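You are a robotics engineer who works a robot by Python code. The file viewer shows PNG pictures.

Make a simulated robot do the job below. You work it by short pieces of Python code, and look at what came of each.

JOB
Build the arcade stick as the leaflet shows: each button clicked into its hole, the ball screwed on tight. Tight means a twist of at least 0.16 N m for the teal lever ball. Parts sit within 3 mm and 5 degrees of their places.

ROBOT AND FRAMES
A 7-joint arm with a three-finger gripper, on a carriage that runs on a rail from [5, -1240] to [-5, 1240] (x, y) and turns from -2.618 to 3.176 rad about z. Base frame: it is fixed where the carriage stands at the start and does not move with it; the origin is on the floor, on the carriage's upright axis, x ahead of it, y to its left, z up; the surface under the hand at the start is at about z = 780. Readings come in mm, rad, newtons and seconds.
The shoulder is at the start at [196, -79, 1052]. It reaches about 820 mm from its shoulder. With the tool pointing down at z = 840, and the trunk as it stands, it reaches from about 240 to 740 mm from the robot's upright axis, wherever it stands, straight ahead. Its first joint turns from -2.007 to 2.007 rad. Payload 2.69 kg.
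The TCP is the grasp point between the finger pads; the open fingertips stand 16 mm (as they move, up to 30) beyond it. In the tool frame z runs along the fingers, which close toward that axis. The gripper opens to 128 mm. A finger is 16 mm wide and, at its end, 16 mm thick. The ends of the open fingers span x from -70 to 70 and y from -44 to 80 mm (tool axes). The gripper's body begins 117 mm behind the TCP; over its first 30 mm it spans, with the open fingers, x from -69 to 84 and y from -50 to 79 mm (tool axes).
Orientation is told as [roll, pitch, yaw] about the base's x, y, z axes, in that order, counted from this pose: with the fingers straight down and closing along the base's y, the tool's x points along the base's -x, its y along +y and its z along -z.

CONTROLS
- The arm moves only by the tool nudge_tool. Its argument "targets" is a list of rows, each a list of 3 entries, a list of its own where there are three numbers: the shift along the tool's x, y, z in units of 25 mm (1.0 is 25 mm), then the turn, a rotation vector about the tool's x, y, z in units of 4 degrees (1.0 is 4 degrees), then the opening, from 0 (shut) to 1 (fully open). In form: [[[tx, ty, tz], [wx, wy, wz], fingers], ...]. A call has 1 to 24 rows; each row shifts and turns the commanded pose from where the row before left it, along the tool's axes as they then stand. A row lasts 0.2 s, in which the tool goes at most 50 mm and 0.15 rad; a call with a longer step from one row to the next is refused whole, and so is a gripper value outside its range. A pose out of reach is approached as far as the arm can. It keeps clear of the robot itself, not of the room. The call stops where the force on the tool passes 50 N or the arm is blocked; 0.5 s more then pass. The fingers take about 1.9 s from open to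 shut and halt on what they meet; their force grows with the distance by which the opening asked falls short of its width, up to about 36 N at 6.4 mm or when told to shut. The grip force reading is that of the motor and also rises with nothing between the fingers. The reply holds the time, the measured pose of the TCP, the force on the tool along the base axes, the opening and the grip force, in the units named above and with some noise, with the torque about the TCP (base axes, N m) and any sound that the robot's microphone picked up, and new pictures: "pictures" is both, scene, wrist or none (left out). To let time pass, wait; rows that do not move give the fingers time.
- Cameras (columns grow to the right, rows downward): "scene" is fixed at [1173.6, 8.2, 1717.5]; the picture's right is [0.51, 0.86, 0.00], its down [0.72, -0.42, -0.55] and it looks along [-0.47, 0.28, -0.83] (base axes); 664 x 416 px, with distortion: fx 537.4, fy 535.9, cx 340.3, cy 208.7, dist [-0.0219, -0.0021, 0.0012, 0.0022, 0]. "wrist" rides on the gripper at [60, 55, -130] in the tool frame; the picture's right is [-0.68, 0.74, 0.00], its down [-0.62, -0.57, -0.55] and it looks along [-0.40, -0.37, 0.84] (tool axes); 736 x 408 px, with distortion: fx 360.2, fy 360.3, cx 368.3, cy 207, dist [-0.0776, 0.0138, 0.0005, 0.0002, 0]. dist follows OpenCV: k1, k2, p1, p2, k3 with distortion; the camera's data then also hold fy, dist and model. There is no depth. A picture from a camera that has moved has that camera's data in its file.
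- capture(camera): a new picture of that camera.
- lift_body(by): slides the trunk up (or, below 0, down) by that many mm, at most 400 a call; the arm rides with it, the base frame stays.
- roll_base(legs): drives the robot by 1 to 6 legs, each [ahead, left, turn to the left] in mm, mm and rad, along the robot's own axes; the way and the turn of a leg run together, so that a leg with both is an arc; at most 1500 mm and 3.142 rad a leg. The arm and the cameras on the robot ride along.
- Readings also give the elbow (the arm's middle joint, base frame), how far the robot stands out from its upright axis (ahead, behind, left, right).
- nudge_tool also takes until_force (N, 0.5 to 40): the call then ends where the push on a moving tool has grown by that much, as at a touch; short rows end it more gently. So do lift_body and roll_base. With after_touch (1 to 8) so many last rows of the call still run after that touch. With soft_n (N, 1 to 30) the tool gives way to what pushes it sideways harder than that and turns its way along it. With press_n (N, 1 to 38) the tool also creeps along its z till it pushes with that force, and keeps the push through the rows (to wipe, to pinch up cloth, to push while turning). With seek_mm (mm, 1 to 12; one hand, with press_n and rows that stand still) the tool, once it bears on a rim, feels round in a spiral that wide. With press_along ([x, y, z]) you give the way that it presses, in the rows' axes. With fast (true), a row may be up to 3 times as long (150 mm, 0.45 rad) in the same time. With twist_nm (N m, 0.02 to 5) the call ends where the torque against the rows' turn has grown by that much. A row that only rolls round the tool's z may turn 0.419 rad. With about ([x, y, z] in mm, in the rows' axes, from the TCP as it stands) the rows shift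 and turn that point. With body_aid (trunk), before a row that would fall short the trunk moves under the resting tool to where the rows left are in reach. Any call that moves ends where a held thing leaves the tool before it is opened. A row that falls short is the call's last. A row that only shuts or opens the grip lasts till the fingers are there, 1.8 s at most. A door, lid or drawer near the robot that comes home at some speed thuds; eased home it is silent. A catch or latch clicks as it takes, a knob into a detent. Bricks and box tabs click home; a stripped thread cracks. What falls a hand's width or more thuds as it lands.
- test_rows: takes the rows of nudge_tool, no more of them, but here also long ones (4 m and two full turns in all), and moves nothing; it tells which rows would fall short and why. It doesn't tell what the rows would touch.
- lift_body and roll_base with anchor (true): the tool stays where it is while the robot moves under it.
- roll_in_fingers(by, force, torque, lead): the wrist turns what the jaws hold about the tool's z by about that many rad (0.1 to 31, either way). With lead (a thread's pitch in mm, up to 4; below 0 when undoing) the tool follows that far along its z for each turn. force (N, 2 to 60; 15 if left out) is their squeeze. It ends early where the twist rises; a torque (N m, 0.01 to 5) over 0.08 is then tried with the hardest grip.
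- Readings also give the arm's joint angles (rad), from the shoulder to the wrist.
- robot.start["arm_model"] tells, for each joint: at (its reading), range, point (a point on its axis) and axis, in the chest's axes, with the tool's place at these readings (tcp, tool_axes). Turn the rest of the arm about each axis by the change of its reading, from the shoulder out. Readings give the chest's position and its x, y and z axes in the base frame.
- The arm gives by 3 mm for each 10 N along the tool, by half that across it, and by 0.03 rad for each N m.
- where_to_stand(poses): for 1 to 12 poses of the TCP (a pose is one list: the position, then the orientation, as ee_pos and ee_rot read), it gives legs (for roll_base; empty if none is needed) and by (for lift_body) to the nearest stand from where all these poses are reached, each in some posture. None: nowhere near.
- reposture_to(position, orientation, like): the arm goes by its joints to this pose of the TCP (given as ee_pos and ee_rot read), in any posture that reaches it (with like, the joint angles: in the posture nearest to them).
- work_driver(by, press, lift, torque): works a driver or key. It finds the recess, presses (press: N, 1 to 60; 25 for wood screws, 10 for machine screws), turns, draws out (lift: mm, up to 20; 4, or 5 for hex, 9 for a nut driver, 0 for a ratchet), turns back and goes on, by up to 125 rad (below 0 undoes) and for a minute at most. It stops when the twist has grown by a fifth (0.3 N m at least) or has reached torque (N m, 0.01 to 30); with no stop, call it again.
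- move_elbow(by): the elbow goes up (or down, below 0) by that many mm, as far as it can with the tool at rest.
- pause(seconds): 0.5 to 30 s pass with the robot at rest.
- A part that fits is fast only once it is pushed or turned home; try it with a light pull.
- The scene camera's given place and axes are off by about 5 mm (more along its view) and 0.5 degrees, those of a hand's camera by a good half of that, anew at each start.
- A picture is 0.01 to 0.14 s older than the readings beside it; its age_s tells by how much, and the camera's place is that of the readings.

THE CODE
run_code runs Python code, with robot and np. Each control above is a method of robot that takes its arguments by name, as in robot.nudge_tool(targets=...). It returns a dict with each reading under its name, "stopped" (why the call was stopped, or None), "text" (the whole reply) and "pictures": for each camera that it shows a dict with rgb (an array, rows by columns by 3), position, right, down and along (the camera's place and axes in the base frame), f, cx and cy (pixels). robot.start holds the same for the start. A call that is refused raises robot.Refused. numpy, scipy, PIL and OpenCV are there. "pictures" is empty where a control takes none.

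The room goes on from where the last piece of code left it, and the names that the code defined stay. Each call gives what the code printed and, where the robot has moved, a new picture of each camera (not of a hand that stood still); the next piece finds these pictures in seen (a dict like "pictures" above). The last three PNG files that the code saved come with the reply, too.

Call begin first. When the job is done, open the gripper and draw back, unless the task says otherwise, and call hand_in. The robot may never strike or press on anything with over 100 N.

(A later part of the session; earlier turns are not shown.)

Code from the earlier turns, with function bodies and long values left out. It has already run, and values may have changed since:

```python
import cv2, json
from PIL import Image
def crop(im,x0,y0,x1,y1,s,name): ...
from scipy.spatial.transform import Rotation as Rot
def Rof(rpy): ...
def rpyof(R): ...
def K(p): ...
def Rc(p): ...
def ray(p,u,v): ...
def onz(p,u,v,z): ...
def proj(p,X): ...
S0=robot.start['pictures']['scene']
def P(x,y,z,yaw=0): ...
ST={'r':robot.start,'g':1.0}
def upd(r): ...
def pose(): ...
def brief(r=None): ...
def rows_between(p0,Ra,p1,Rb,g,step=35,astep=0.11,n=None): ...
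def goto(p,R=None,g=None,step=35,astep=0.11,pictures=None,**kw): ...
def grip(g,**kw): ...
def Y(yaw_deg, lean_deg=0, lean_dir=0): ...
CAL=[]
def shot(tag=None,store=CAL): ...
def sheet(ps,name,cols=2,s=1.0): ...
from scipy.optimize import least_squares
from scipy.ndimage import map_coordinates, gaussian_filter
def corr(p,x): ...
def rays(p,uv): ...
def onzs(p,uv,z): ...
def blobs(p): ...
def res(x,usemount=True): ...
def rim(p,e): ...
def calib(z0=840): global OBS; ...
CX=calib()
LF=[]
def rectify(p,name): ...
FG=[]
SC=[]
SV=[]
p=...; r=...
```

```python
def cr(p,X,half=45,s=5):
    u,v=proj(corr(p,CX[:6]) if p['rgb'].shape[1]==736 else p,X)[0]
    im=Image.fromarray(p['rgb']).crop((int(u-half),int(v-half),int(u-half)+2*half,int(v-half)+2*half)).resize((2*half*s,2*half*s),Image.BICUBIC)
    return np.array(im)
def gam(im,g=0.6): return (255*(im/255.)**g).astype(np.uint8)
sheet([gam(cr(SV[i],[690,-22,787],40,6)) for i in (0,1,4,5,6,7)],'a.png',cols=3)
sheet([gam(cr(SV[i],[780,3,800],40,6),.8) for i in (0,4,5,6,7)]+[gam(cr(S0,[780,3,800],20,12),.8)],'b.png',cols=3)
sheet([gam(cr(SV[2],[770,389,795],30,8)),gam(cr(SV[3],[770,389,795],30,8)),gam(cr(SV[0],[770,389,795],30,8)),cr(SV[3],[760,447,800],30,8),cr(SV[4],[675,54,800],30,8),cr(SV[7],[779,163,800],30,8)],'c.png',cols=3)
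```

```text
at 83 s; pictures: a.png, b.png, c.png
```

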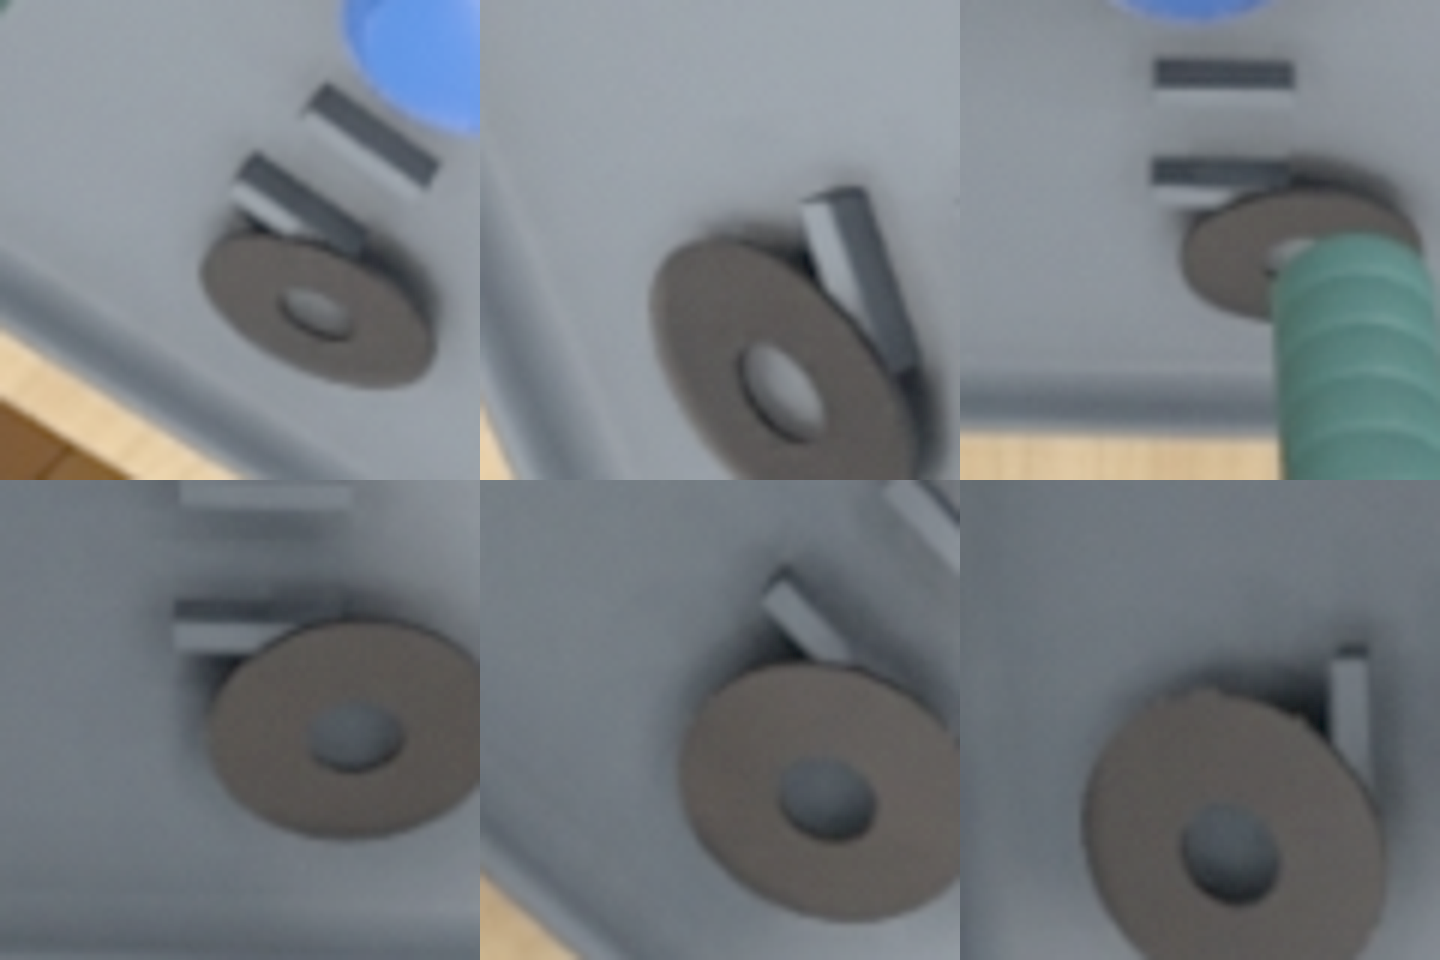

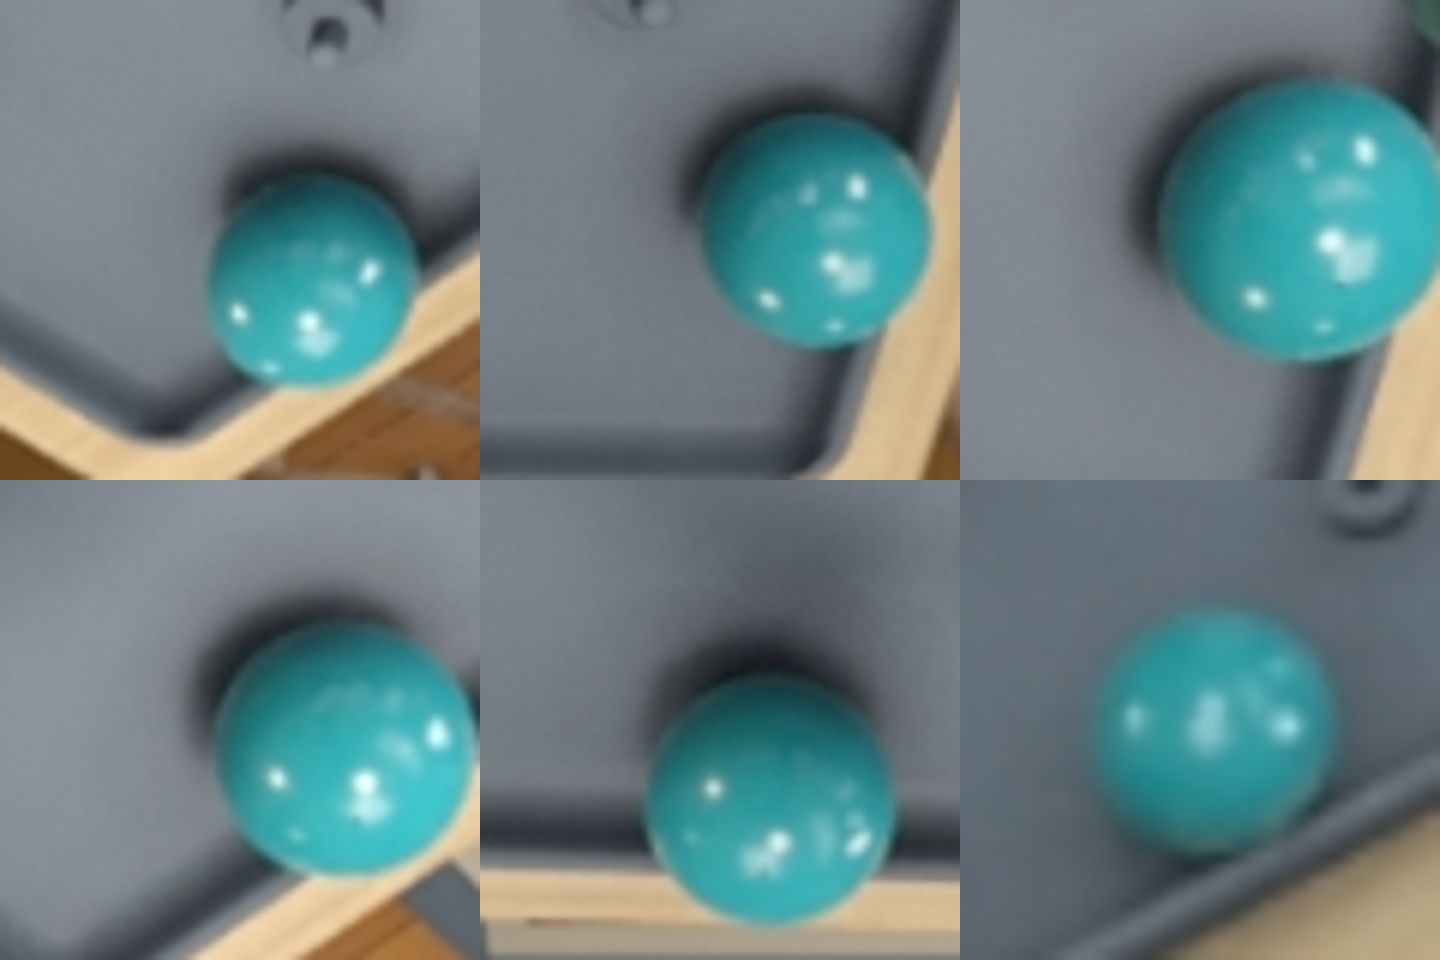

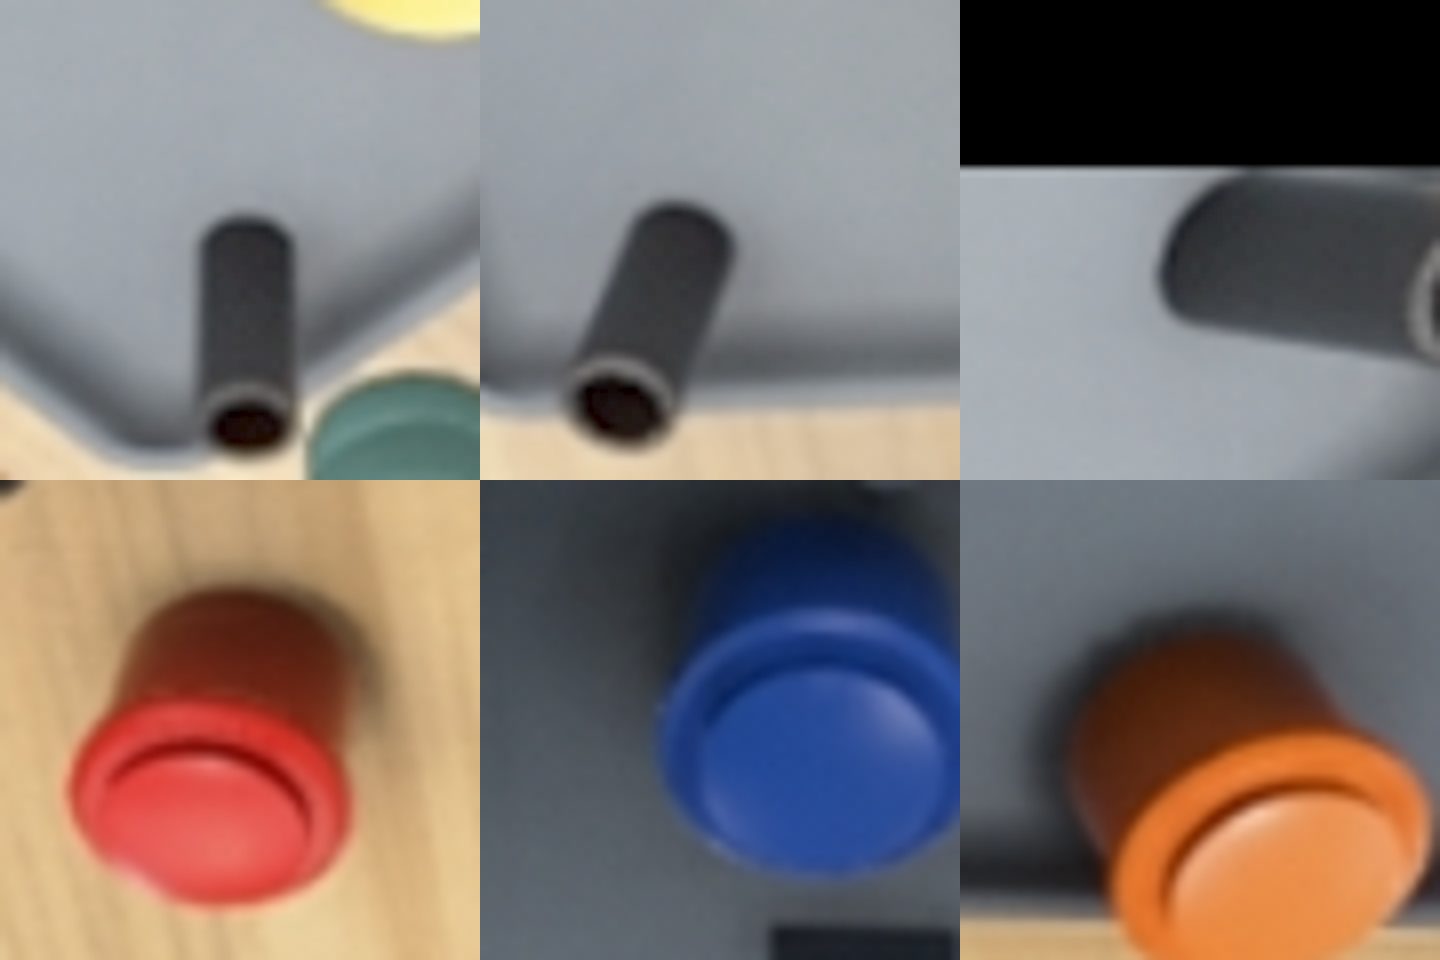

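```python
def C(p): return corr(p,CX[:6]) if p['rgb'].shape[1]==736 else p
HUE=dict(green=(55,75),purple=(128,145),yellow=(17,30),blue=(105,120),orange=(5,17),red=(172,4),pink=(158,172),ball=(85,97))
def mask(p,name,smin=120):
    h=cv2.cvtColor(p['rgb'],cv2.COLOR_RGB2HSV).astype(int); a,b=HUE[name]
    m=((h[...,0]>=a)&(h[...,0]<=b)) if a<b else ((h[...,0]>=a)|(h[...,0]<=b))
    return (m&(h[...,1]>smin)&(h[...,2]>25)).astype(np.uint8)
def circ(c,r,z,n=48,R=None):
    a=np.linspace(0,2*np.pi,n,endpoint=False); X=np.c_[r*np.cos(a),r*np.sin(a),np.zeros(n)+z]
    if R is not None: X=X@R.T
    return X+np.array([c[0],c[1],c[2] if len(c)>2 else 0])
def overlay(p,curves,X,half=40,s=6,g=0.7,cp=None):
    q=cp if cp is not None else C(p)
    u,v=proj(q,X)[0]; x0,y0=int(u-half),int(v-half)
    im=gam(np.array(Image.fromarray(p['rgb']).crop((x0,y0,x0+2*half,y0+2*half)).resize((2*half*s,2*half*s),Image.BICUBIC)),g).copy()
    for c in curves:
        uv=(proj(q,c)-[x0,y0]+0.5)*s-0.5
        for w in uv: cv2.circle(im,(int(round(w[0])),int(round(w[1]))),1,(255,255,255),-1)
    return im
def contour(p,name,X,smin=120):
    m=mask(p,name,smin); m=cv2.morphologyEx(m,cv2.MORPH_CLOSE,np.ones((3,3)))
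    u,v=proj(C(p),X)[0]
    if not(25<u<710 and 20<v<390): return None
    cs,_=cv2.findContours(m,cv2.RETR_EXTERNAL,cv2.CHAIN_APPROX_NONE)
    cs=[c for c in cs if cv2.contourArea(c)>300 and np.linalg.norm(c[:,0].mean(0)-[u,v])<30]
    if not cs: return None
    c=max(cs,key=cv2.contourArea)
    if cv2.contourArea(c)/cv2.contourArea(cv2.convexHull(c))<0.93: return None
    return c[:,0].astype(float)
def sd(poly,pts):
    h=cv2.convexHull(poly.astype(np.float32),returnPoints=False)[:,0]; V=poly[h]; E=np.roll(V,-1,0)-V
    N=np.c_[E[:,1],-E[:,0]]; N/=np.linalg.norm(N,axis=1)[:,None]+1e-12
    if ((V-V.mean(0))*N).sum()<0: N=-N
    return ((pts[:,None,:]-V[None])*N[None]).sum(2).max(1)
def btn_sd(q,c,sh,pts):
    r1,r2,r3,h1,h2,h3=sh
    A=proj(q,np.r_[circ(c,r1,0),circ(c,r1,h1)]);B=proj(q,np.r_[circ(c,r2,h1),circ(c,r2,h2)]);D=proj(q,np.r_[circ(c,r3,h2),circ(c,r3,h3)])
    return np.minimum(np.minimum(sd(A,pts),sd(B,pts)),sd(D,pts))+0.5
G=dict(green=[700,209],purple=[610,381],yellow=[710,353],blue=[678,54],orange=[780,163])
OB=[]
for n,c in G.items():
    for i,p in enumerate(SV+CAL):
        ct=contour(p,n,[*c,800],150 if n in('orange','yellow') else 110)
        if ct is not None and (n!='orange'): OB.append((n,i,ct))
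print([(n,i) for n,i,_ in OB])
names=['green','purple','yellow','blue']; PP=SV+CAL; QQ=[C(p) for p in PP]
def rs(x):
    return np.concatenate([btn_sd(QQ[i],[*x[7+2*names.index(n):9+2*names.index(n)],x[6]],x[:6],ct[::2]) for n,i,ct in OB])
x0=np.r_[14.5,16.5,12.5,24,27,31,783,np.ravel([G[n] for n in names])]
s=least_squares(rs,x0,loss='soft_l1',f_scale=0.7); print(s.x.round(2),np.median(abs(rs(s.x))))
BX=s.x
ims=[]
for n,i,ct in OB[::3][:9]:
    c=[*BX[7+2*names.index(n):9+2*names.index(n)],BX[6]]
    ims.append(overlay(PP[i],[circ(c,BX[0],0),circ(c,BX[1],BX[3]),circ(c,BX[1],BX[4]),circ(c,BX[2],BX[5])],[c[0],c[1],800]))
sheet(ims,'a.png',cols=3)
bo=[(i,contour(p,'ball',[785,3,800],140)) for i,p in enumerate(PP)]; bo=[b for b in bo if b[1] is not None]
def rb(x):
    o=[]
    for i,ct in bo:
        d=rays(QQ[i],ct); d/=np.linalg.norm(d,axis=1)[:,None]; w=x[:3]-QQ[i]['position']
        o.append(np.linalg.norm(np.cross(d,w),axis=1)-x[3]+0.45)
    return np.concatenate(o)
s=least_squares(rb,[785,3,800,17],loss='soft_l1',f_scale=0.5); print('ball',len(bo),s.x.round(2),np.median(abs(rb(s.x))))
```

```text
[('green', 1), ('green', 8), ('green', 9), ('green', 10), ('green', 11), ('green', 12), ('purple', 2), ('purple', 3), ('purple', 8), ('purple', 9), ('purple', 11), ('purple', 12), ('yellow', 9), ('yellow', 10), ('yellow', 11), ('yellow', 12), ('blue', 0), ('blue', 1), ('blue', 4), ('blue', 5), ('blue', 6), ('blue', 7), ('blue', 9), ('blue', 10), ('blue', 12), ('blue', 13)]
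[ 13.04  16.8   12.29  20.2   22.01  27.85 787.93 707.86 214.65 614.74 388.47 717.43 359.68 684.26  60.16] 0.9692488065227532
ball 7 [790.38  10.38 803.25  16.64] 0.7497391086608427
at 83 s; pictures: a.png
```

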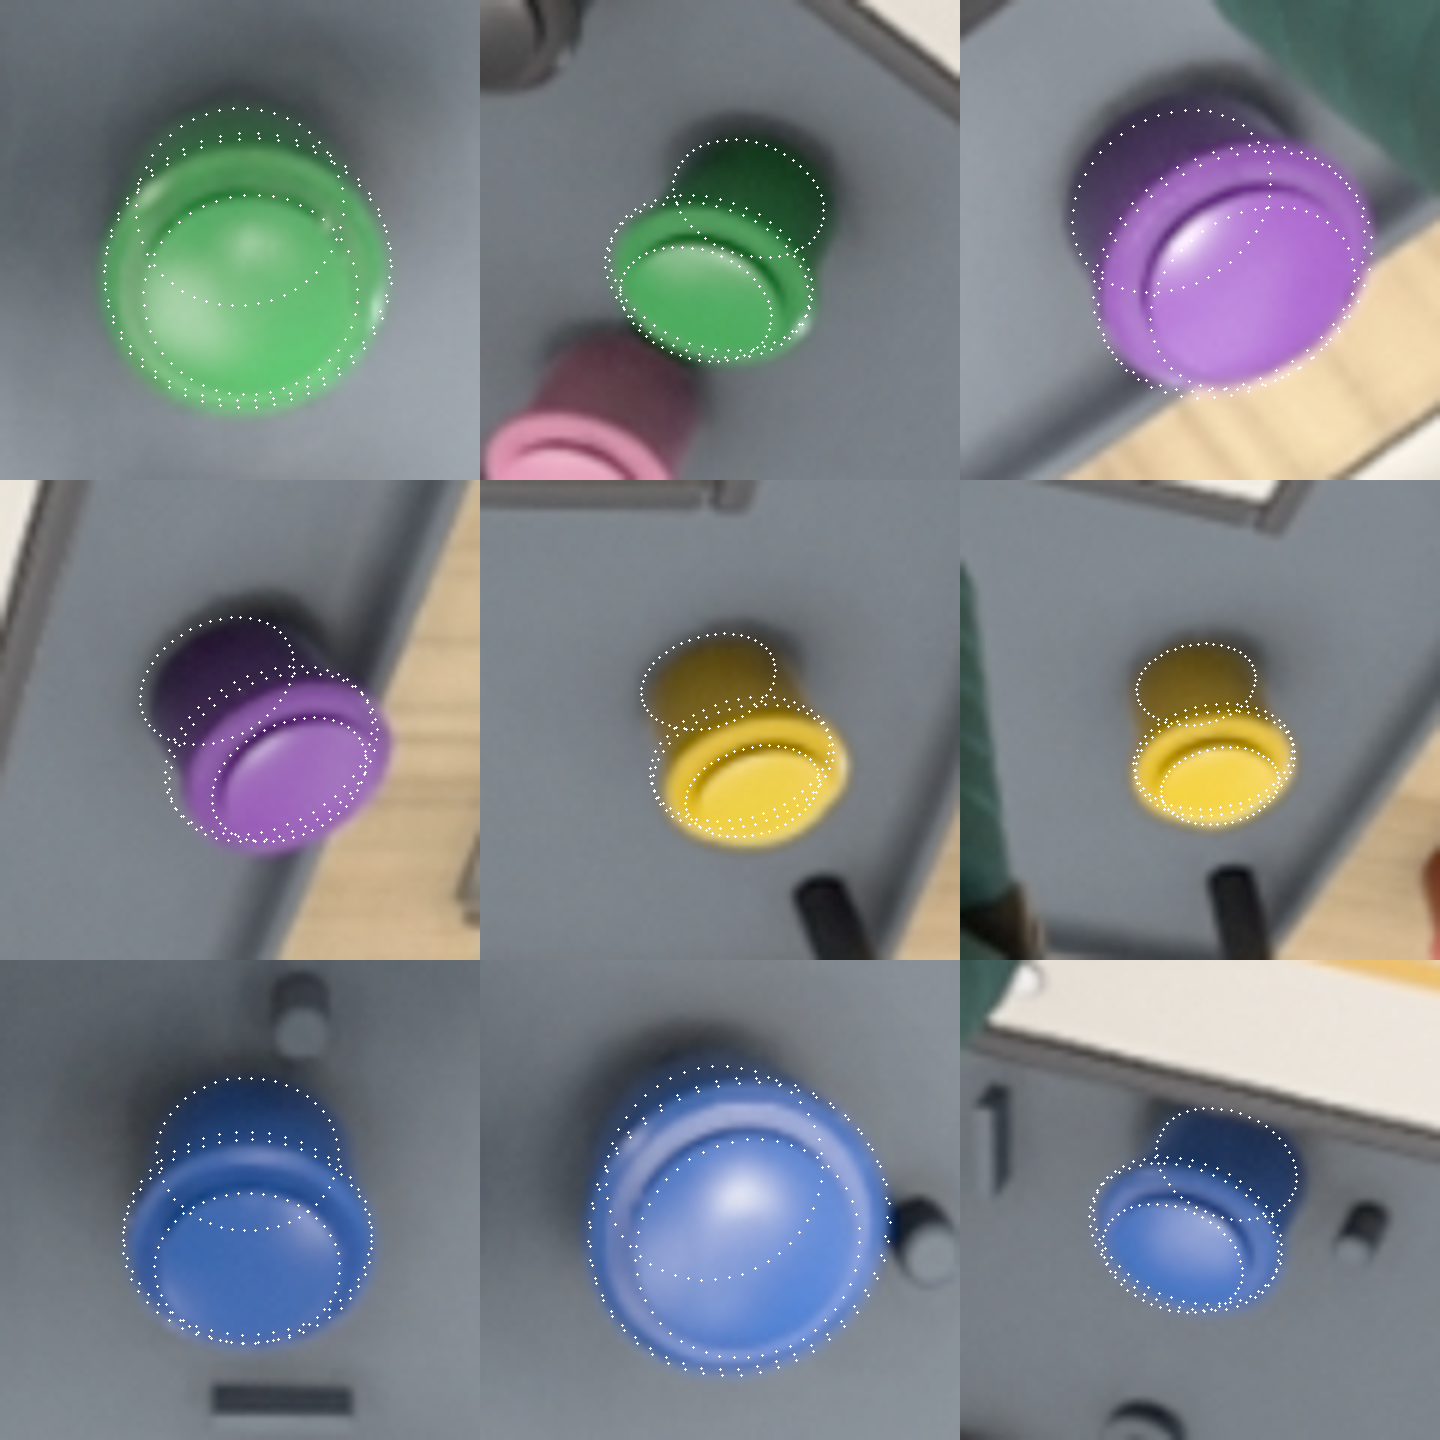

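```python
goto([600,150,930],Y(45))
for yaw,pos,lean,ld in [(45,[520,230,875],0,0),(80,[515,235,880],0,0),(120,[520,225,870],0,0),(160,[520,230,885],0,0),(100,[520,230,890],12,0),(20,[530,220,890],12,90),(0,[520,230,865],0,0),(-30,[520,230,885],0,0),(-60,[520,230,870],0,0),(-100,[525,230,880],0,0),(-140,[520,230,870],0,0),(-170,[520,225,885],0,0),(-110,[520,230,895],12,180),(-45,[520,220,895],12,-90),(-45,[520,160,930],0,0),(0,[520,160,930],0,0)]:
    r=goto(pos,Y(yaw,lean,ld)); p=shot(yaw); 
    if r['stopped']: break
brief(); sheet(CAL[8:],'a.png',cols=4,s=0.55)
```

```text
t=119.1 ee_pos=[520.4, 159.0, 928.6] ee_rot=[-0.004, 0.001, -0.002] ft_force=[-0.1, -1.3, -0.1] ft_torque=[-0.01, -0.02, 0.01] finger_gap=128.2 grip_force=0.1 stopped=None {'mean force': [-0.26, 0.43, 0.09], "joints allow a turn about the tool's z of": [3.316, -2.967]}
at 119 s; pictures: scene, wrist, a.png
```

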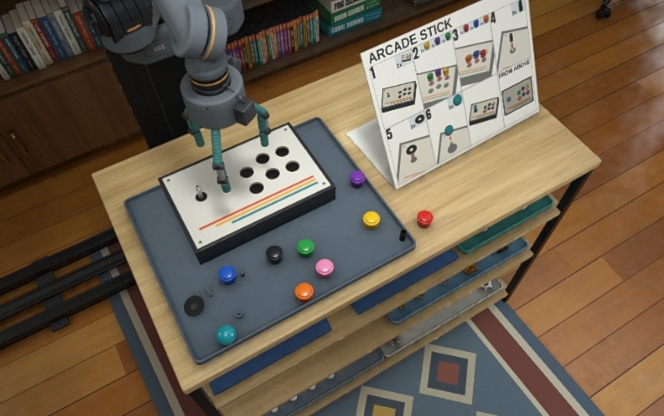

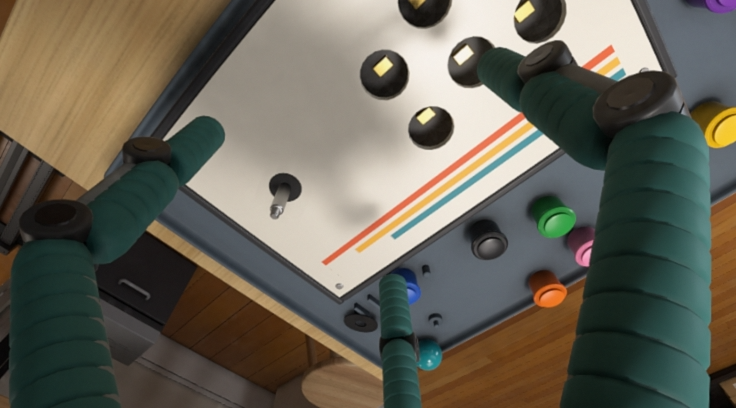

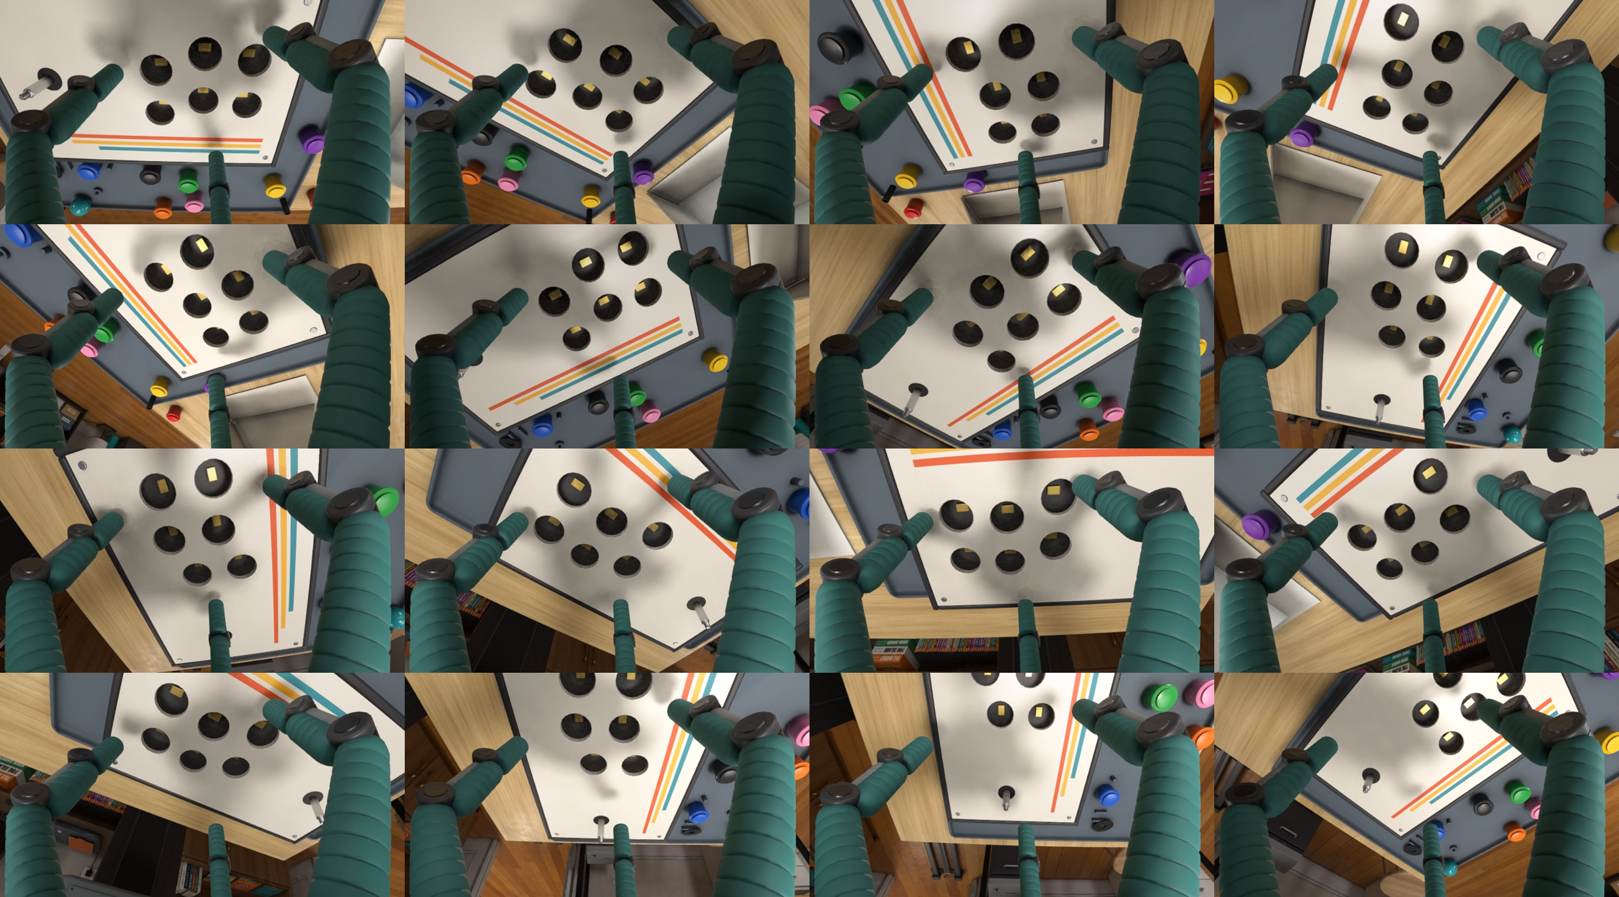

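```python
def edge_pts(p,q,c,r,z,n=60,w=4.0,sign=1,ch=2,mincon=25,R=None):
    # edge near projected circle; sign=1: bright outside, dark inside
    b=p['rgb'][...,ch].astype(float) if np.isscalar(ch) else p['rgb'].astype(float)@np.array(ch)
    cc=[c[0],c[1],z]
    uv=proj(q,circ(cc,r,0,n,R)); uo=proj(q,circ(cc,r+0.5,0,n,R)); out=[]
    T=np.roll(uv,-1,0)-np.roll(uv,1,0); N=np.c_[T[:,1],-T[:,0]]; N/=np.linalg.norm(N,axis=1)[:,None]
    if ((uo-uv)*N).sum()<0: N=-N
    for a,u in zip(uv,N):
        s=np.arange(w,-w,-0.1); P_=a+s[:,None]*u
        if P_.min()<1 or P_[:,1].max()>b.shape[0]-2 or P_[:,0].max()>b.shape[1]-2: continue
        pr=map_coordinates(b,[P_[:,1],P_[:,0]],order=1)*sign
        gr=-np.gradient(gaussian_filter(pr,4)); k=None
        if pr[:5].mean()-pr.min()<mincon: continue
        for kk in range(3,len(gr)-3):
            if gr[kk]>=gr[kk-1] and gr[kk]>gr[kk+1] and gr[kk]>0.5*gr.max(): k=kk;break
        if k is not None: out.append(P_[k])
    return np.array(out)
def fitc(X,r=None):
    if r is None:
        s=least_squares(lambda c:np.linalg.norm(X-c[:2],axis=1)-c[2],np.r_[X.mean(0),np.linalg.norm(X-X.mean(0),axis=1).mean()],loss='cauchy',f_scale=.2)
        return s.x,s.fun
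    s=least_squares(lambda c:np.linalg.norm(X-c[:2],axis=1)-r,X.mean(0),loss='cauchy',f_scale=.2); return np.r_[s.x,r],s.fun
HX=CX[8:].reshape(-1,2).copy(); ZP=CX[6]
OB2=[]
for i,p in enumerate(CAL):
    q=C(p)
    for j in range(6):
        c=HX[j].copy(); ok=True
        for w in (6,3):
            uv=edge_pts(p,q,c,14.85,ZP,w=w)
            if len(uv)<50: ok=False;break
            f,r_=fitc(onzs(q,uv,ZP)[:,:2]); c=f[:2]
        if ok and (abs(r_)<0.35).mean()>0.85 and abs(f[2]-14.85)<0.4:
            OB2.append((i,j,uv[abs(r_)<0.35][::2]))
print(len(OB2))
N=len(CAL)
def undist(p,uv): return cv2.undistortPointsIter(np.array(uv,float).reshape(-1,1,2),K(p),np.array(p['dist'],float),None,None,(3,50,1e-9))[:,0]
OB2n=[(i,j,np.c_[undist(CAL[i],uv),np.ones(len(uv))]) for i,j,uv in OB2]
MG_t=np.mean([p['R'].T@(p['position']-p['ee_pos']) for p in CAL+SV+FG],0)
MG_R=Rot.from_matrix([p['R'].T@Rc(p) for p in CAL+SV+FG]).mean().as_matrix()
print(MG_t,MG_R.T)
def ba(x):
    m=x[:6]; z=x[6]; r=x[7]; H=x[8:20].reshape(6,2); D=x[20:].reshape(N,6); out=[]; cams=[]
    Rm=Rot.from_rotvec(m[3:]).as_matrix(); RD=Rot.from_rotvec(D[:,3:]).as_matrix()
    for i,p in enumerate(CAL):
        Rg=RD[i]@Rc(p); cams.append((p['position']+D[i,:3]+Rg@m[:3],Rg@Rm))
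    for i,j,n in OB2n:
        o,R=cams[i]; d=n@R.T; X=o+d*((z-o[2])/d[:,2])[:,None]
        out.append((np.linalg.norm(X[:,:2]-H[j],axis=1)-r)/0.3)
    out+= [D[:,:3].ravel()/0.6,D[:,3:].ravel()/0.0015,m[:3]/3,m[3:]/0.007]
    return np.concatenate(out)
x0=np.r_[CX,np.zeros(6*N)]
s=least_squares(ba,x0,x_scale=np.r_[np.ones(3),np.ones(3)*.003,np.ones(14),np.tile([1,1,1,.003,.003,.003],N)])
print(s.x[:8].round(4),s.x[8:20].reshape(6,2).round(2),np.std(s.fun[:-6*N-6])*0.3)
cov=np.linalg.inv(s.jac.T@s.jac); print('sd',np.sqrt(np.diag(cov))[:10].round(4))
D=s.x[20:].reshape(N,6)
E=np.array([p['ee_pos']+p['R']@MG_t-p['position'] for p in CAL]); ER=np.array([Rot.from_matrix(p['R']@MG_R@Rc(p).T).as_rotvec() for p in CAL])
print(np.c_[D[:,:3].round(2),E.round(2),(D[:,3:]*1000).round(1),(ER*1000).round(1)])
BAX=s.x.copy()
```

```text
118
[  59.62966307   54.84176663 -130.89902181] [[-0.67637184  0.73656019  0.00046552]
 [-0.61591518 -0.56523855 -0.54877487]
 [-0.40394259 -0.3714626   0.83597005]]
[  1.6133   3.1116  -0.1788   0.0018   0.0019   0.0019 840.1192  14.751 ] [[507.36 187.12]
 [491.25 230.7 ]
 [495.01 274.39]
 [553.02 187.31]
 [536.9  230.91]
 [540.66 274.6 ]] 0.1187439352466354
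sd [0.3604 0.8142 1.2355 0.0007 0.0023 0.0032 1.4357 0.0464 0.1758 0.1644]
[[ 0.31 -0.4  -0.05  0.58 -0.09 -0.22 -0.5  -0.2   0.6  -1.6   0.1   0.4 ]
 [-0.01 -0.86 -0.44  0.2  -0.56 -0.18 -1.3   0.6  -1.   -0.9   0.5  -1.  ]
 [ 0.21  0.31 -0.3   0.55  0.87  0.08 -0.4  -0.2  -0.5  -0.4   1.   -1.1 ]
 [-0.44  1.48 -0.86 -1.29  1.62  0.29  0.4   0.8  -0.4  -0.3   1.1  -1.8 ]
 [-0.21  0.7   0.65 -0.75  0.15  1.55  1.1  -0.6   0.7  -0.   -0.2  -0.5 ]
 [ 0.01  0.54  0.07 -0.08  0.51  0.34  0.8   0.1   0.7  -1.7  -2.1   0.4 ]
 [ 1.42 -0.01  0.03  1.34  1.04  0.69 -0.3  -2.4  -0.7   0.8  -2.   -0.2 ]
 [ 0.09  0.56 -0.29 -1.35  0.86 -0.18  0.1  -0.9  -0.5   0.6   0.4   0.1 ]
 [ 0.24 -0.81 -0.02  0.11 -1.16 -0.48 -1.1  -0.3   1.3  -1.1   1.5  -0.4 ]
 [-0.57  0.03  0.48 -0.72  0.5   0.79  0.5   0.2   1.1  -0.7   1.3   1.1 ]
 [-0.1   0.45  0.1  -0.34  1.19 -0.23 -0.2  -0.1   1.1  -1.2  -2.2   2.8 ]
 [-0.38 -1.17 -0.39 -1.38 -1.57 -0.96 -1.1   0.4   0.7   0.5  -1.8  -0.3 ]
 [-0.44 -0.1  -0.16 -1.22  0.39  0.13  0.2   0.7   0.8  -0.8  -2.2   0.1 ]
 [ 0.66 -0.11  0.35  1.62 -1.2  -0.19  0.1  -0.6  -1.6  -0.7   0.6  -0.6 ]
 [ 0.21 -0.35  1.33 -0.35 -0.48  0.41 -0.9  -0.4   0.1   1.    0.7   2.3 ]
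 [-0.82 -0.   -0.81 -1.64  1.04 -0.02 -0.1   1.3   0.    1.2   0.6   0.2 ]
 [-0.71 -0.13  0.54 -0.93 -0.88 -0.08 -1.6   0.6  -1.5  -1.6   0.6  -1.5 ]
 [-0.29  0.75  0.13 -0.76  2.25  0.24  0.7   0.5   0.1  -2.9  -0.5   0.9 ]
 [-0.29  0.05 -0.22  0.13 -0.06 -0.86  0.6   0.    0.4  -1.    1.7   0.5 ]
 [ 0.79 -0.2   0.04  1.24  0.16  0.01 -0.1  -0.   -1.1   0.6   0.   -0.7 ]
 [ 0.13 -0.47 -0.37  0.05 -0.5  -1.28 -1.   -0.4  -0.6   0.1  -0.9  -2.1 ]
 [ 0.97 -0.19  0.67  1.47  0.14  0.16 -0.5  -0.8   0.8  -0.3   1.8   0.5 ]
 [-0.25  0.04  0.07  0.36 -0.25  0.18  0.    0.4  -0.1   0.6   0.8  -0.4 ]
 [-0.55 -0.1  -0.56  0.01 -0.92 -1.96 -0.    1.2  -0.2  -1.9   0.9  -2.  ]]
at 119 s; pictures: none, as the robot has not moved
```

```python
def fuse(p):
    q=dict(p)
    Ra=Rot.from_matrix([Rc(p),Rc(p),p['R']@MG_R]).mean().as_matrix()
    q['position']=0.5*(np.array(p['position'])+p['ee_pos']+p['R']@MG_t)
    q['right'],q['down'],q['along']=Ra.T
    return q
CALF=[fuse(p) for p in CAL]
def ba(x):
    m=x[:6]; z=x[6]; r=x[7]; H=x[8:20].reshape(6,2); D=x[20:].reshape(N,6); out=[]; cams=[]
    Rm=Rot.from_rotvec(m[3:]).as_matrix(); RD=Rot.from_rotvec(D[:,3:]).as_matrix()
    for i,p in enumerate(CALF):
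        Rg=RD[i]@Rc(p); cams.append((p['position']+D[i,:3]+Rg@m[:3],Rg@Rm))
    for i,j,n in OB2n:
        o,R=cams[i]; d=n@R.T; X=o+d*((z-o[2])/d[:,2])[:,None]
        out.append((np.linalg.norm(X[:,:2]-H[j],axis=1)-r)/0.3)
    out+= [D[:,:3].ravel()/0.4,D[:,3:].ravel()/0.001,m[:3]/3,m[3:]/0.005]
    return np.concatenate(out)
s=least_squares(ba,BAX,x_scale=np.r_[np.ones(3),np.ones(3)*.003,np.ones(14),np.tile([1,1,1,.003,.003,.003],N)])
print(s.x[:8].round(4),s.x[8:20].reshape(6,2).round(2)); D=s.x[20:].reshape(N,6); print(D.std(0))
MX=s.x[:6].copy(); ZP=s.x[6]; HX=s.x[8:20].reshape(6,2).copy(); HR=s.x[7]
def C(p): return corr(fuse(p),MX) if p['rgb'].shape[1]==736 else p
# true mount in tool frame
MT=MG_t+MG_R@MX[:3]; MR=MG_R@Rot.from_rotvec(MX[3:]).as_matrix(); print(MT,MR.T)
def toolcam(p):
    q=dict(p); q['position']=MT.copy(); q['right'],q['down'],q['along']=MR.T; return q
def tcp_of(q):
    R=Rc(q)@MR.T; return q['position']-R@MT,R
def down(d,until=2.0,step=2.0,dirv=None,**kw):
    p0,R=pose(); n=int(np.ceil(d/step)); v=np.array([0,0,-1.]) if dirv is None else np.array(dirv,float)
    rows=[[(R.T@v*d/n/25).tolist(),[0,0,0],float(ST['g'])]]*n
    while rows:
        r=upd(robot.nudge_tool(targets=rows[:24],until_force=until,**kw)); rows=rows[24:]
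        if r['stopped']: break
    return r
goto([450,150,900],Y(0))
for g in (0.26,0.08):
    grip(g); goto([450,150,878],Y(0)); r=down(24,2.0,1.0); print(g); brief()
    goto([450,150,885],Y(0))
```

```text
[  1.5821   2.4547  -0.0715   0.0017   0.0024   0.0014 838.5797  14.8298] [[507.25 187.03]
 [491.03 230.84]
 [494.78 274.76]
 [553.15 187.25]
 [536.92 231.08]
 [540.67 275.  ]]
[0.28158525 0.32550969 0.34909363 0.00048408 0.00048373 0.00050078]
[  57.07654965   54.64616996 -132.30511012] [[-0.67626039  0.73665914 -0.00227997]
 [-0.61568366 -0.56689768 -0.54732134]
 [-0.40448178 -0.368728    0.83691944]]
0.26
t=124.8 ee_pos=[448.2, 150.0, 870.0] ee_rot=[0.003, -0.003, 0.009] ft_force=[0.7, 0.0, -0.8] ft_torque=[0.0, 0.02, 0.02] finger_gap=33.7 grip_force=0.0 stopped=stopped in row 10: the force on the tool changed by as much as was asked; the commanded pose now lies on the row's line, as far along as the tool got {"joints allow a turn about the tool's z of": [3.142, -3.142], 'stopped in row 10': "the force on the tool changed by as much as was asked; the commanded pose now lies on the row's line, as far along as the tool got"}
0.08
t=129.5 ee_pos=[450.0, 149.2, 869.0] ee_rot=[-0.004, 0.0, -0.002] ft_force=[-0.1, -0.2, 1.0] ft_torque=[0.02, -0.01, -0.01] finger_gap=10.8 grip_force=0.1 stopped=stopped in row 11: the force on the tool changed by as much as was asked; the commanded pose now lies on the row's line, as far along as the tool got {"joints allow a turn about the tool's z of": [3.142, -3.142], 'stopped in row 11': "the force on the tool changed by as much as was asked; the commanded pose now lies on the row's line, as far along as the tool got"}
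at 130 s; pictures: scene, wrist
```

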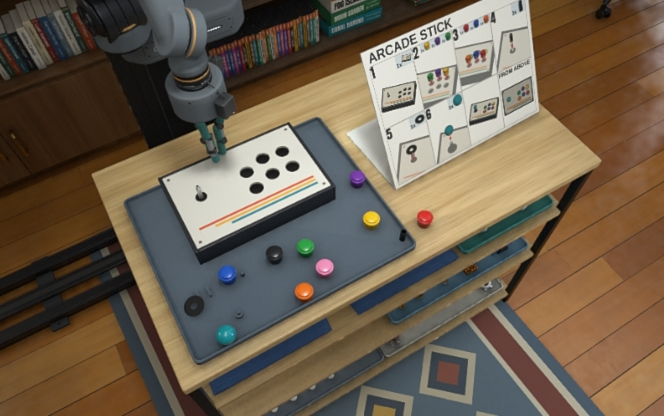

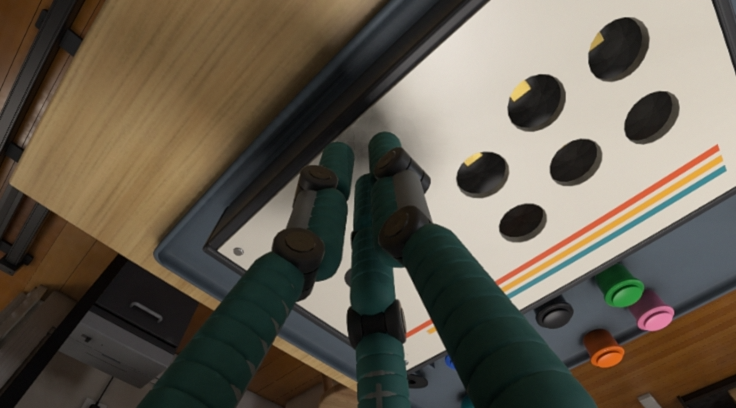

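```python
goto([480,170,930],Y(0),g=0.6)
r=upd(robot.roll_base(legs=[[0,125,0]])); brief(); print(r['robot x, y, heading'])
YV=[]
for pos,yaw in [([690,320,905],45),([700,335,885],90),([700,335,885],135),([700,340,885],0)]:
    r=goto(pos,Y(yaw),g=0.8); p=shot('y',YV); brief(); print(r['joint angles'],r['elbow'])
sheet(YV,'a.png')
```

```text
t=132.9 ee_pos=[479.8, 295.3, 931.9] ee_rot=[-0.004, 0.002, 0.004] ft_force=[-0.3, 0.6, -0.1] ft_torque=[-0.01, 0.02, 0.04] finger_gap=76.3 grip_force=0.0 stopped=None 
[-2.0, 298.7, -0.01]
t=135.4 ee_pos=[689.3, 320.0, 905.7] ee_rot=[-0.001, 0.002, 0.787] ft_force=[0.5, 0.0, -0.3] ft_torque=[0.02, -0.02, -0.03] finger_gap=102.4 grip_force=0.1 stopped=None {'mean force': [0.02, 0.03, -0.02], "joints allow a turn about the tool's z of": [4.189, -1.745]}
[0.225, -0.351, 0.92, 0.93, -0.452, 1.546, -1.124] [460.3, 290.2, 1215.0]
t=137.7 ee_pos=[699.5, 334.9, 884.6] ee_rot=[-0.005, 0.001, 1.57] ft_force=[-0.4, 0.8, 0.2] ft_torque=[-0.03, 0.01, -0.03] finger_gap=102.4 grip_force=0.1 stopped=None {'mean force': [-0.15, -0.24, -0.08], "joints allow a turn about the tool's z of": [5.236, -1.047]}
[0.22, -0.375, 0.981, 0.887, -0.44, 1.508, -1.866] [470.7, 301.2, 1205.0]
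t=140.1 ee_pos=[700.9, 335.1, 883.9] ee_rot=[0.002, -0.007, 2.356] ft_force=[0.8, -0.5, 0.9] ft_torque=[-0.03, 0.0, 0.0] finger_gap=102.4 grip_force=0.1 stopped=None {'mean force': [0.18, 0.29, -0.28], "joints allow a turn about the tool's z of": [5.76, -0.349]}
[0.215, -0.363, 1.007, 0.838, -0.452, 1.552, -2.676] [469.9, 300.8, 1192.1]
t=145.4 ee_pos=[699.9, 338.8, 884.4] ee_rot=[-0.001, -0.003, -0.003] ft_force=[0.6, -0.1, -0.5] ft_torque=[0.02, 0.01, -0.02] finger_gap=102.4 grip_force=0.1 stopped=None {'mean force': [-0.11, -0.11, 0.08], "joints allow a turn about the tool's z of": [3.316, -2.618]}
[0.138, -0.276, 0.965, 0.916, -0.433, 1.492, -0.3] [468.6, 310.6, 1205.9]
at 145 s; pictures: scene, wrist, a.png
```

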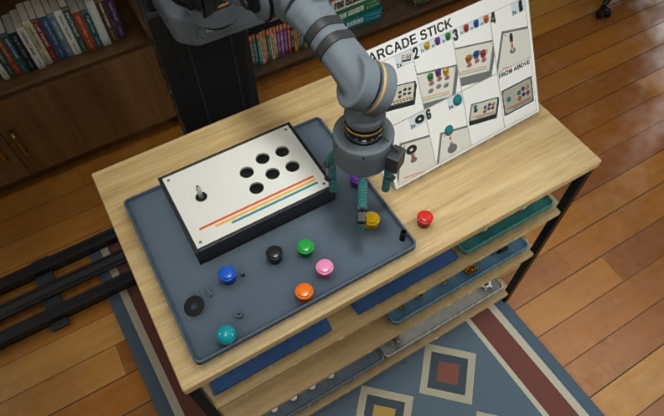

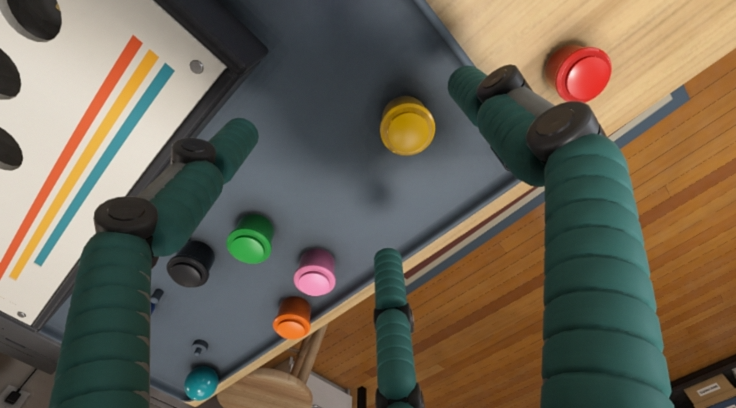

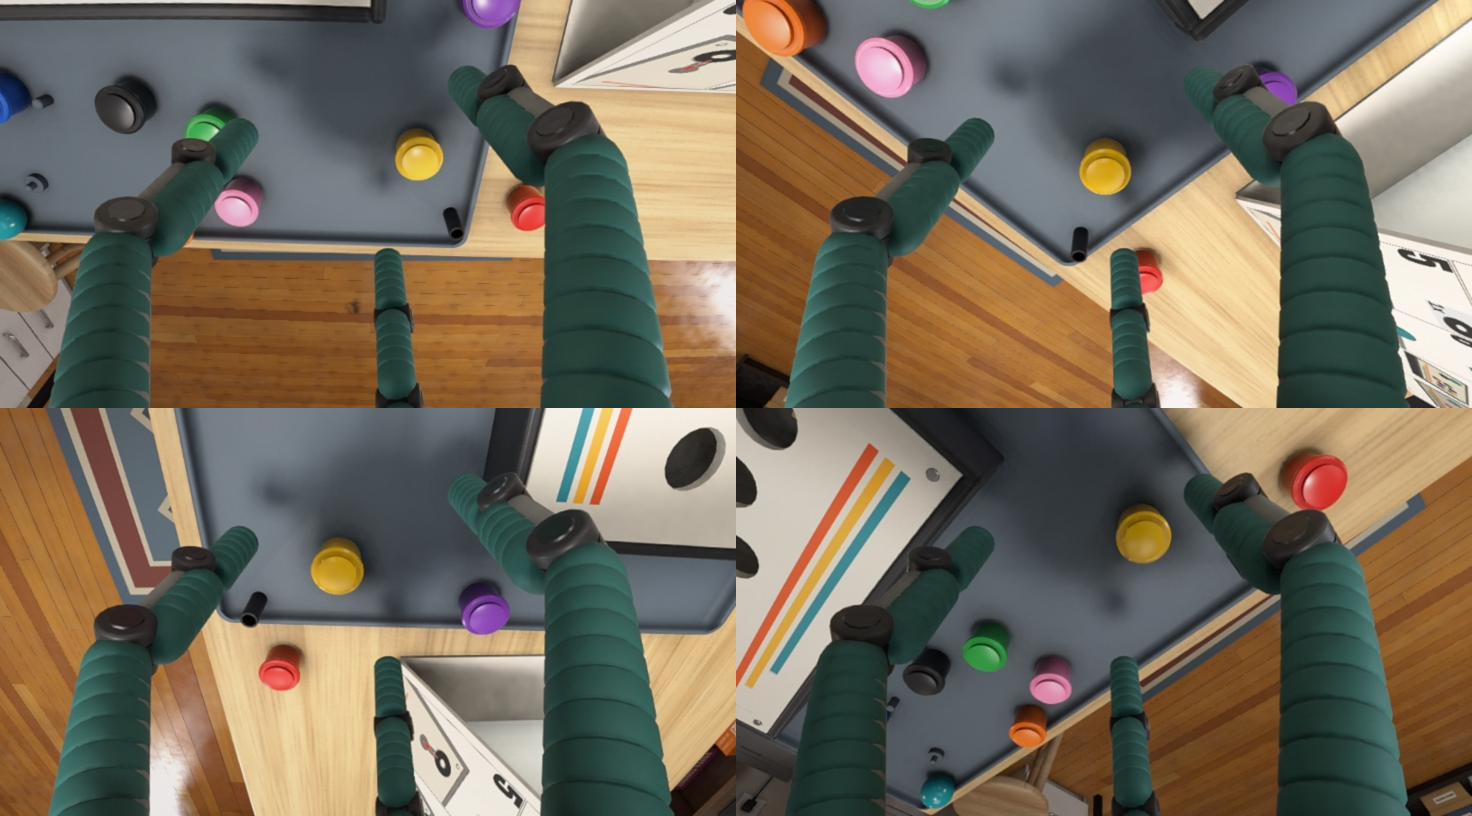

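```python
PP=SV+CAL+YV; QQ=[C(p) for p in PP]
G=dict(green=[708,214],purple=[615,388],yellow=[717,360],blue=[684,60],orange=[790,168],pink=[764,226],red=[768,455])
SM=dict(green=110,purple=110,yellow=150,blue=130,orange=195,pink=70,red=160)
OB=[]
for n,c in G.items():
    for i,p in enumerate(PP):
        ct=contour(p,n,[*c,800],SM[n])
        if ct is not None: OB.append((n,i,ct))
from collections import Counter
print(Counter(n for n,_,_ in OB))
names=list(G)
def cen(x,n): 
    k=names.index(n); return [*x[8+2*k:10+2*k],x[7] if n=='red' else x[6]]
def rs(x):
    return np.concatenate([btn_sd(QQ[i],cen(x,n),x[:6],ct[::3]) for n,i,ct in OB]+[[(x[0]-14.6)*30,(x[4]-x[3]-3)*20]])
x0=np.r_[14.6,16.6,12.5,22,25,29,785,781,np.ravel([G[n] for n in names])]
s=least_squares(rs,x0,loss='cauchy',f_scale=0.7,max_nfev=30); print(s.x[:8].round(2),{n:np.round(cen(s.x,n),1).tolist() for n in names},np.median(abs(rs(s.x))))
BX=s.x
ims=[]
for n,i in [('yellow',-1),('yellow',-2),('yellow',-3),('purple',-2),('red',-2),('green',-1),('orange',-1),('red',-1),('pink',-1)]:
    c=cen(BX,n)
    ims.append(overlay(PP[i],[circ(c,BX[0],0),circ(c,BX[1],BX[3]),circ(c,BX[1],BX[4]),circ(c,BX[2],BX[5])],[c[0],c[1],800]))
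sheet(ims,'a.png',cols=3)
bo=[(i,contour(p,'ball',[790,10,802],140)) for i,p in enumerate(PP)]; bo=[b for b in bo if b[1] is not None]
s=least_squares(rb,[790,10,802,17],loss='soft_l1',f_scale=0.5); print('ball',len(bo),s.x.round(2),np.median(abs(rb(s.x))))
```

```text
Counter({'blue': 15, 'green': 14, 'yellow': 14, 'purple': 13, 'pink': 11, 'red': 2, 'orange': 1})
[ 13.09  16.5   14.17  20.39  22.62  25.69 787.6  771.29] {'green': [707.7, 214.0, 787.6], 'purple': [615.2, 387.5, 787.6], 'yellow': [717.4, 357.8, 787.6], 'blue': [684.2, 59.7, 787.6], 'orange': [788.4, 166.9, 787.6], 'pink': [764.1, 223.9, 787.6], 'red': [770.8, 459.1, 771.3]} 0.6380448160563124
ball 9 [790.39   9.41 802.21  16.65] 0.5485299096583318
at 145 s; pictures: a.png
```

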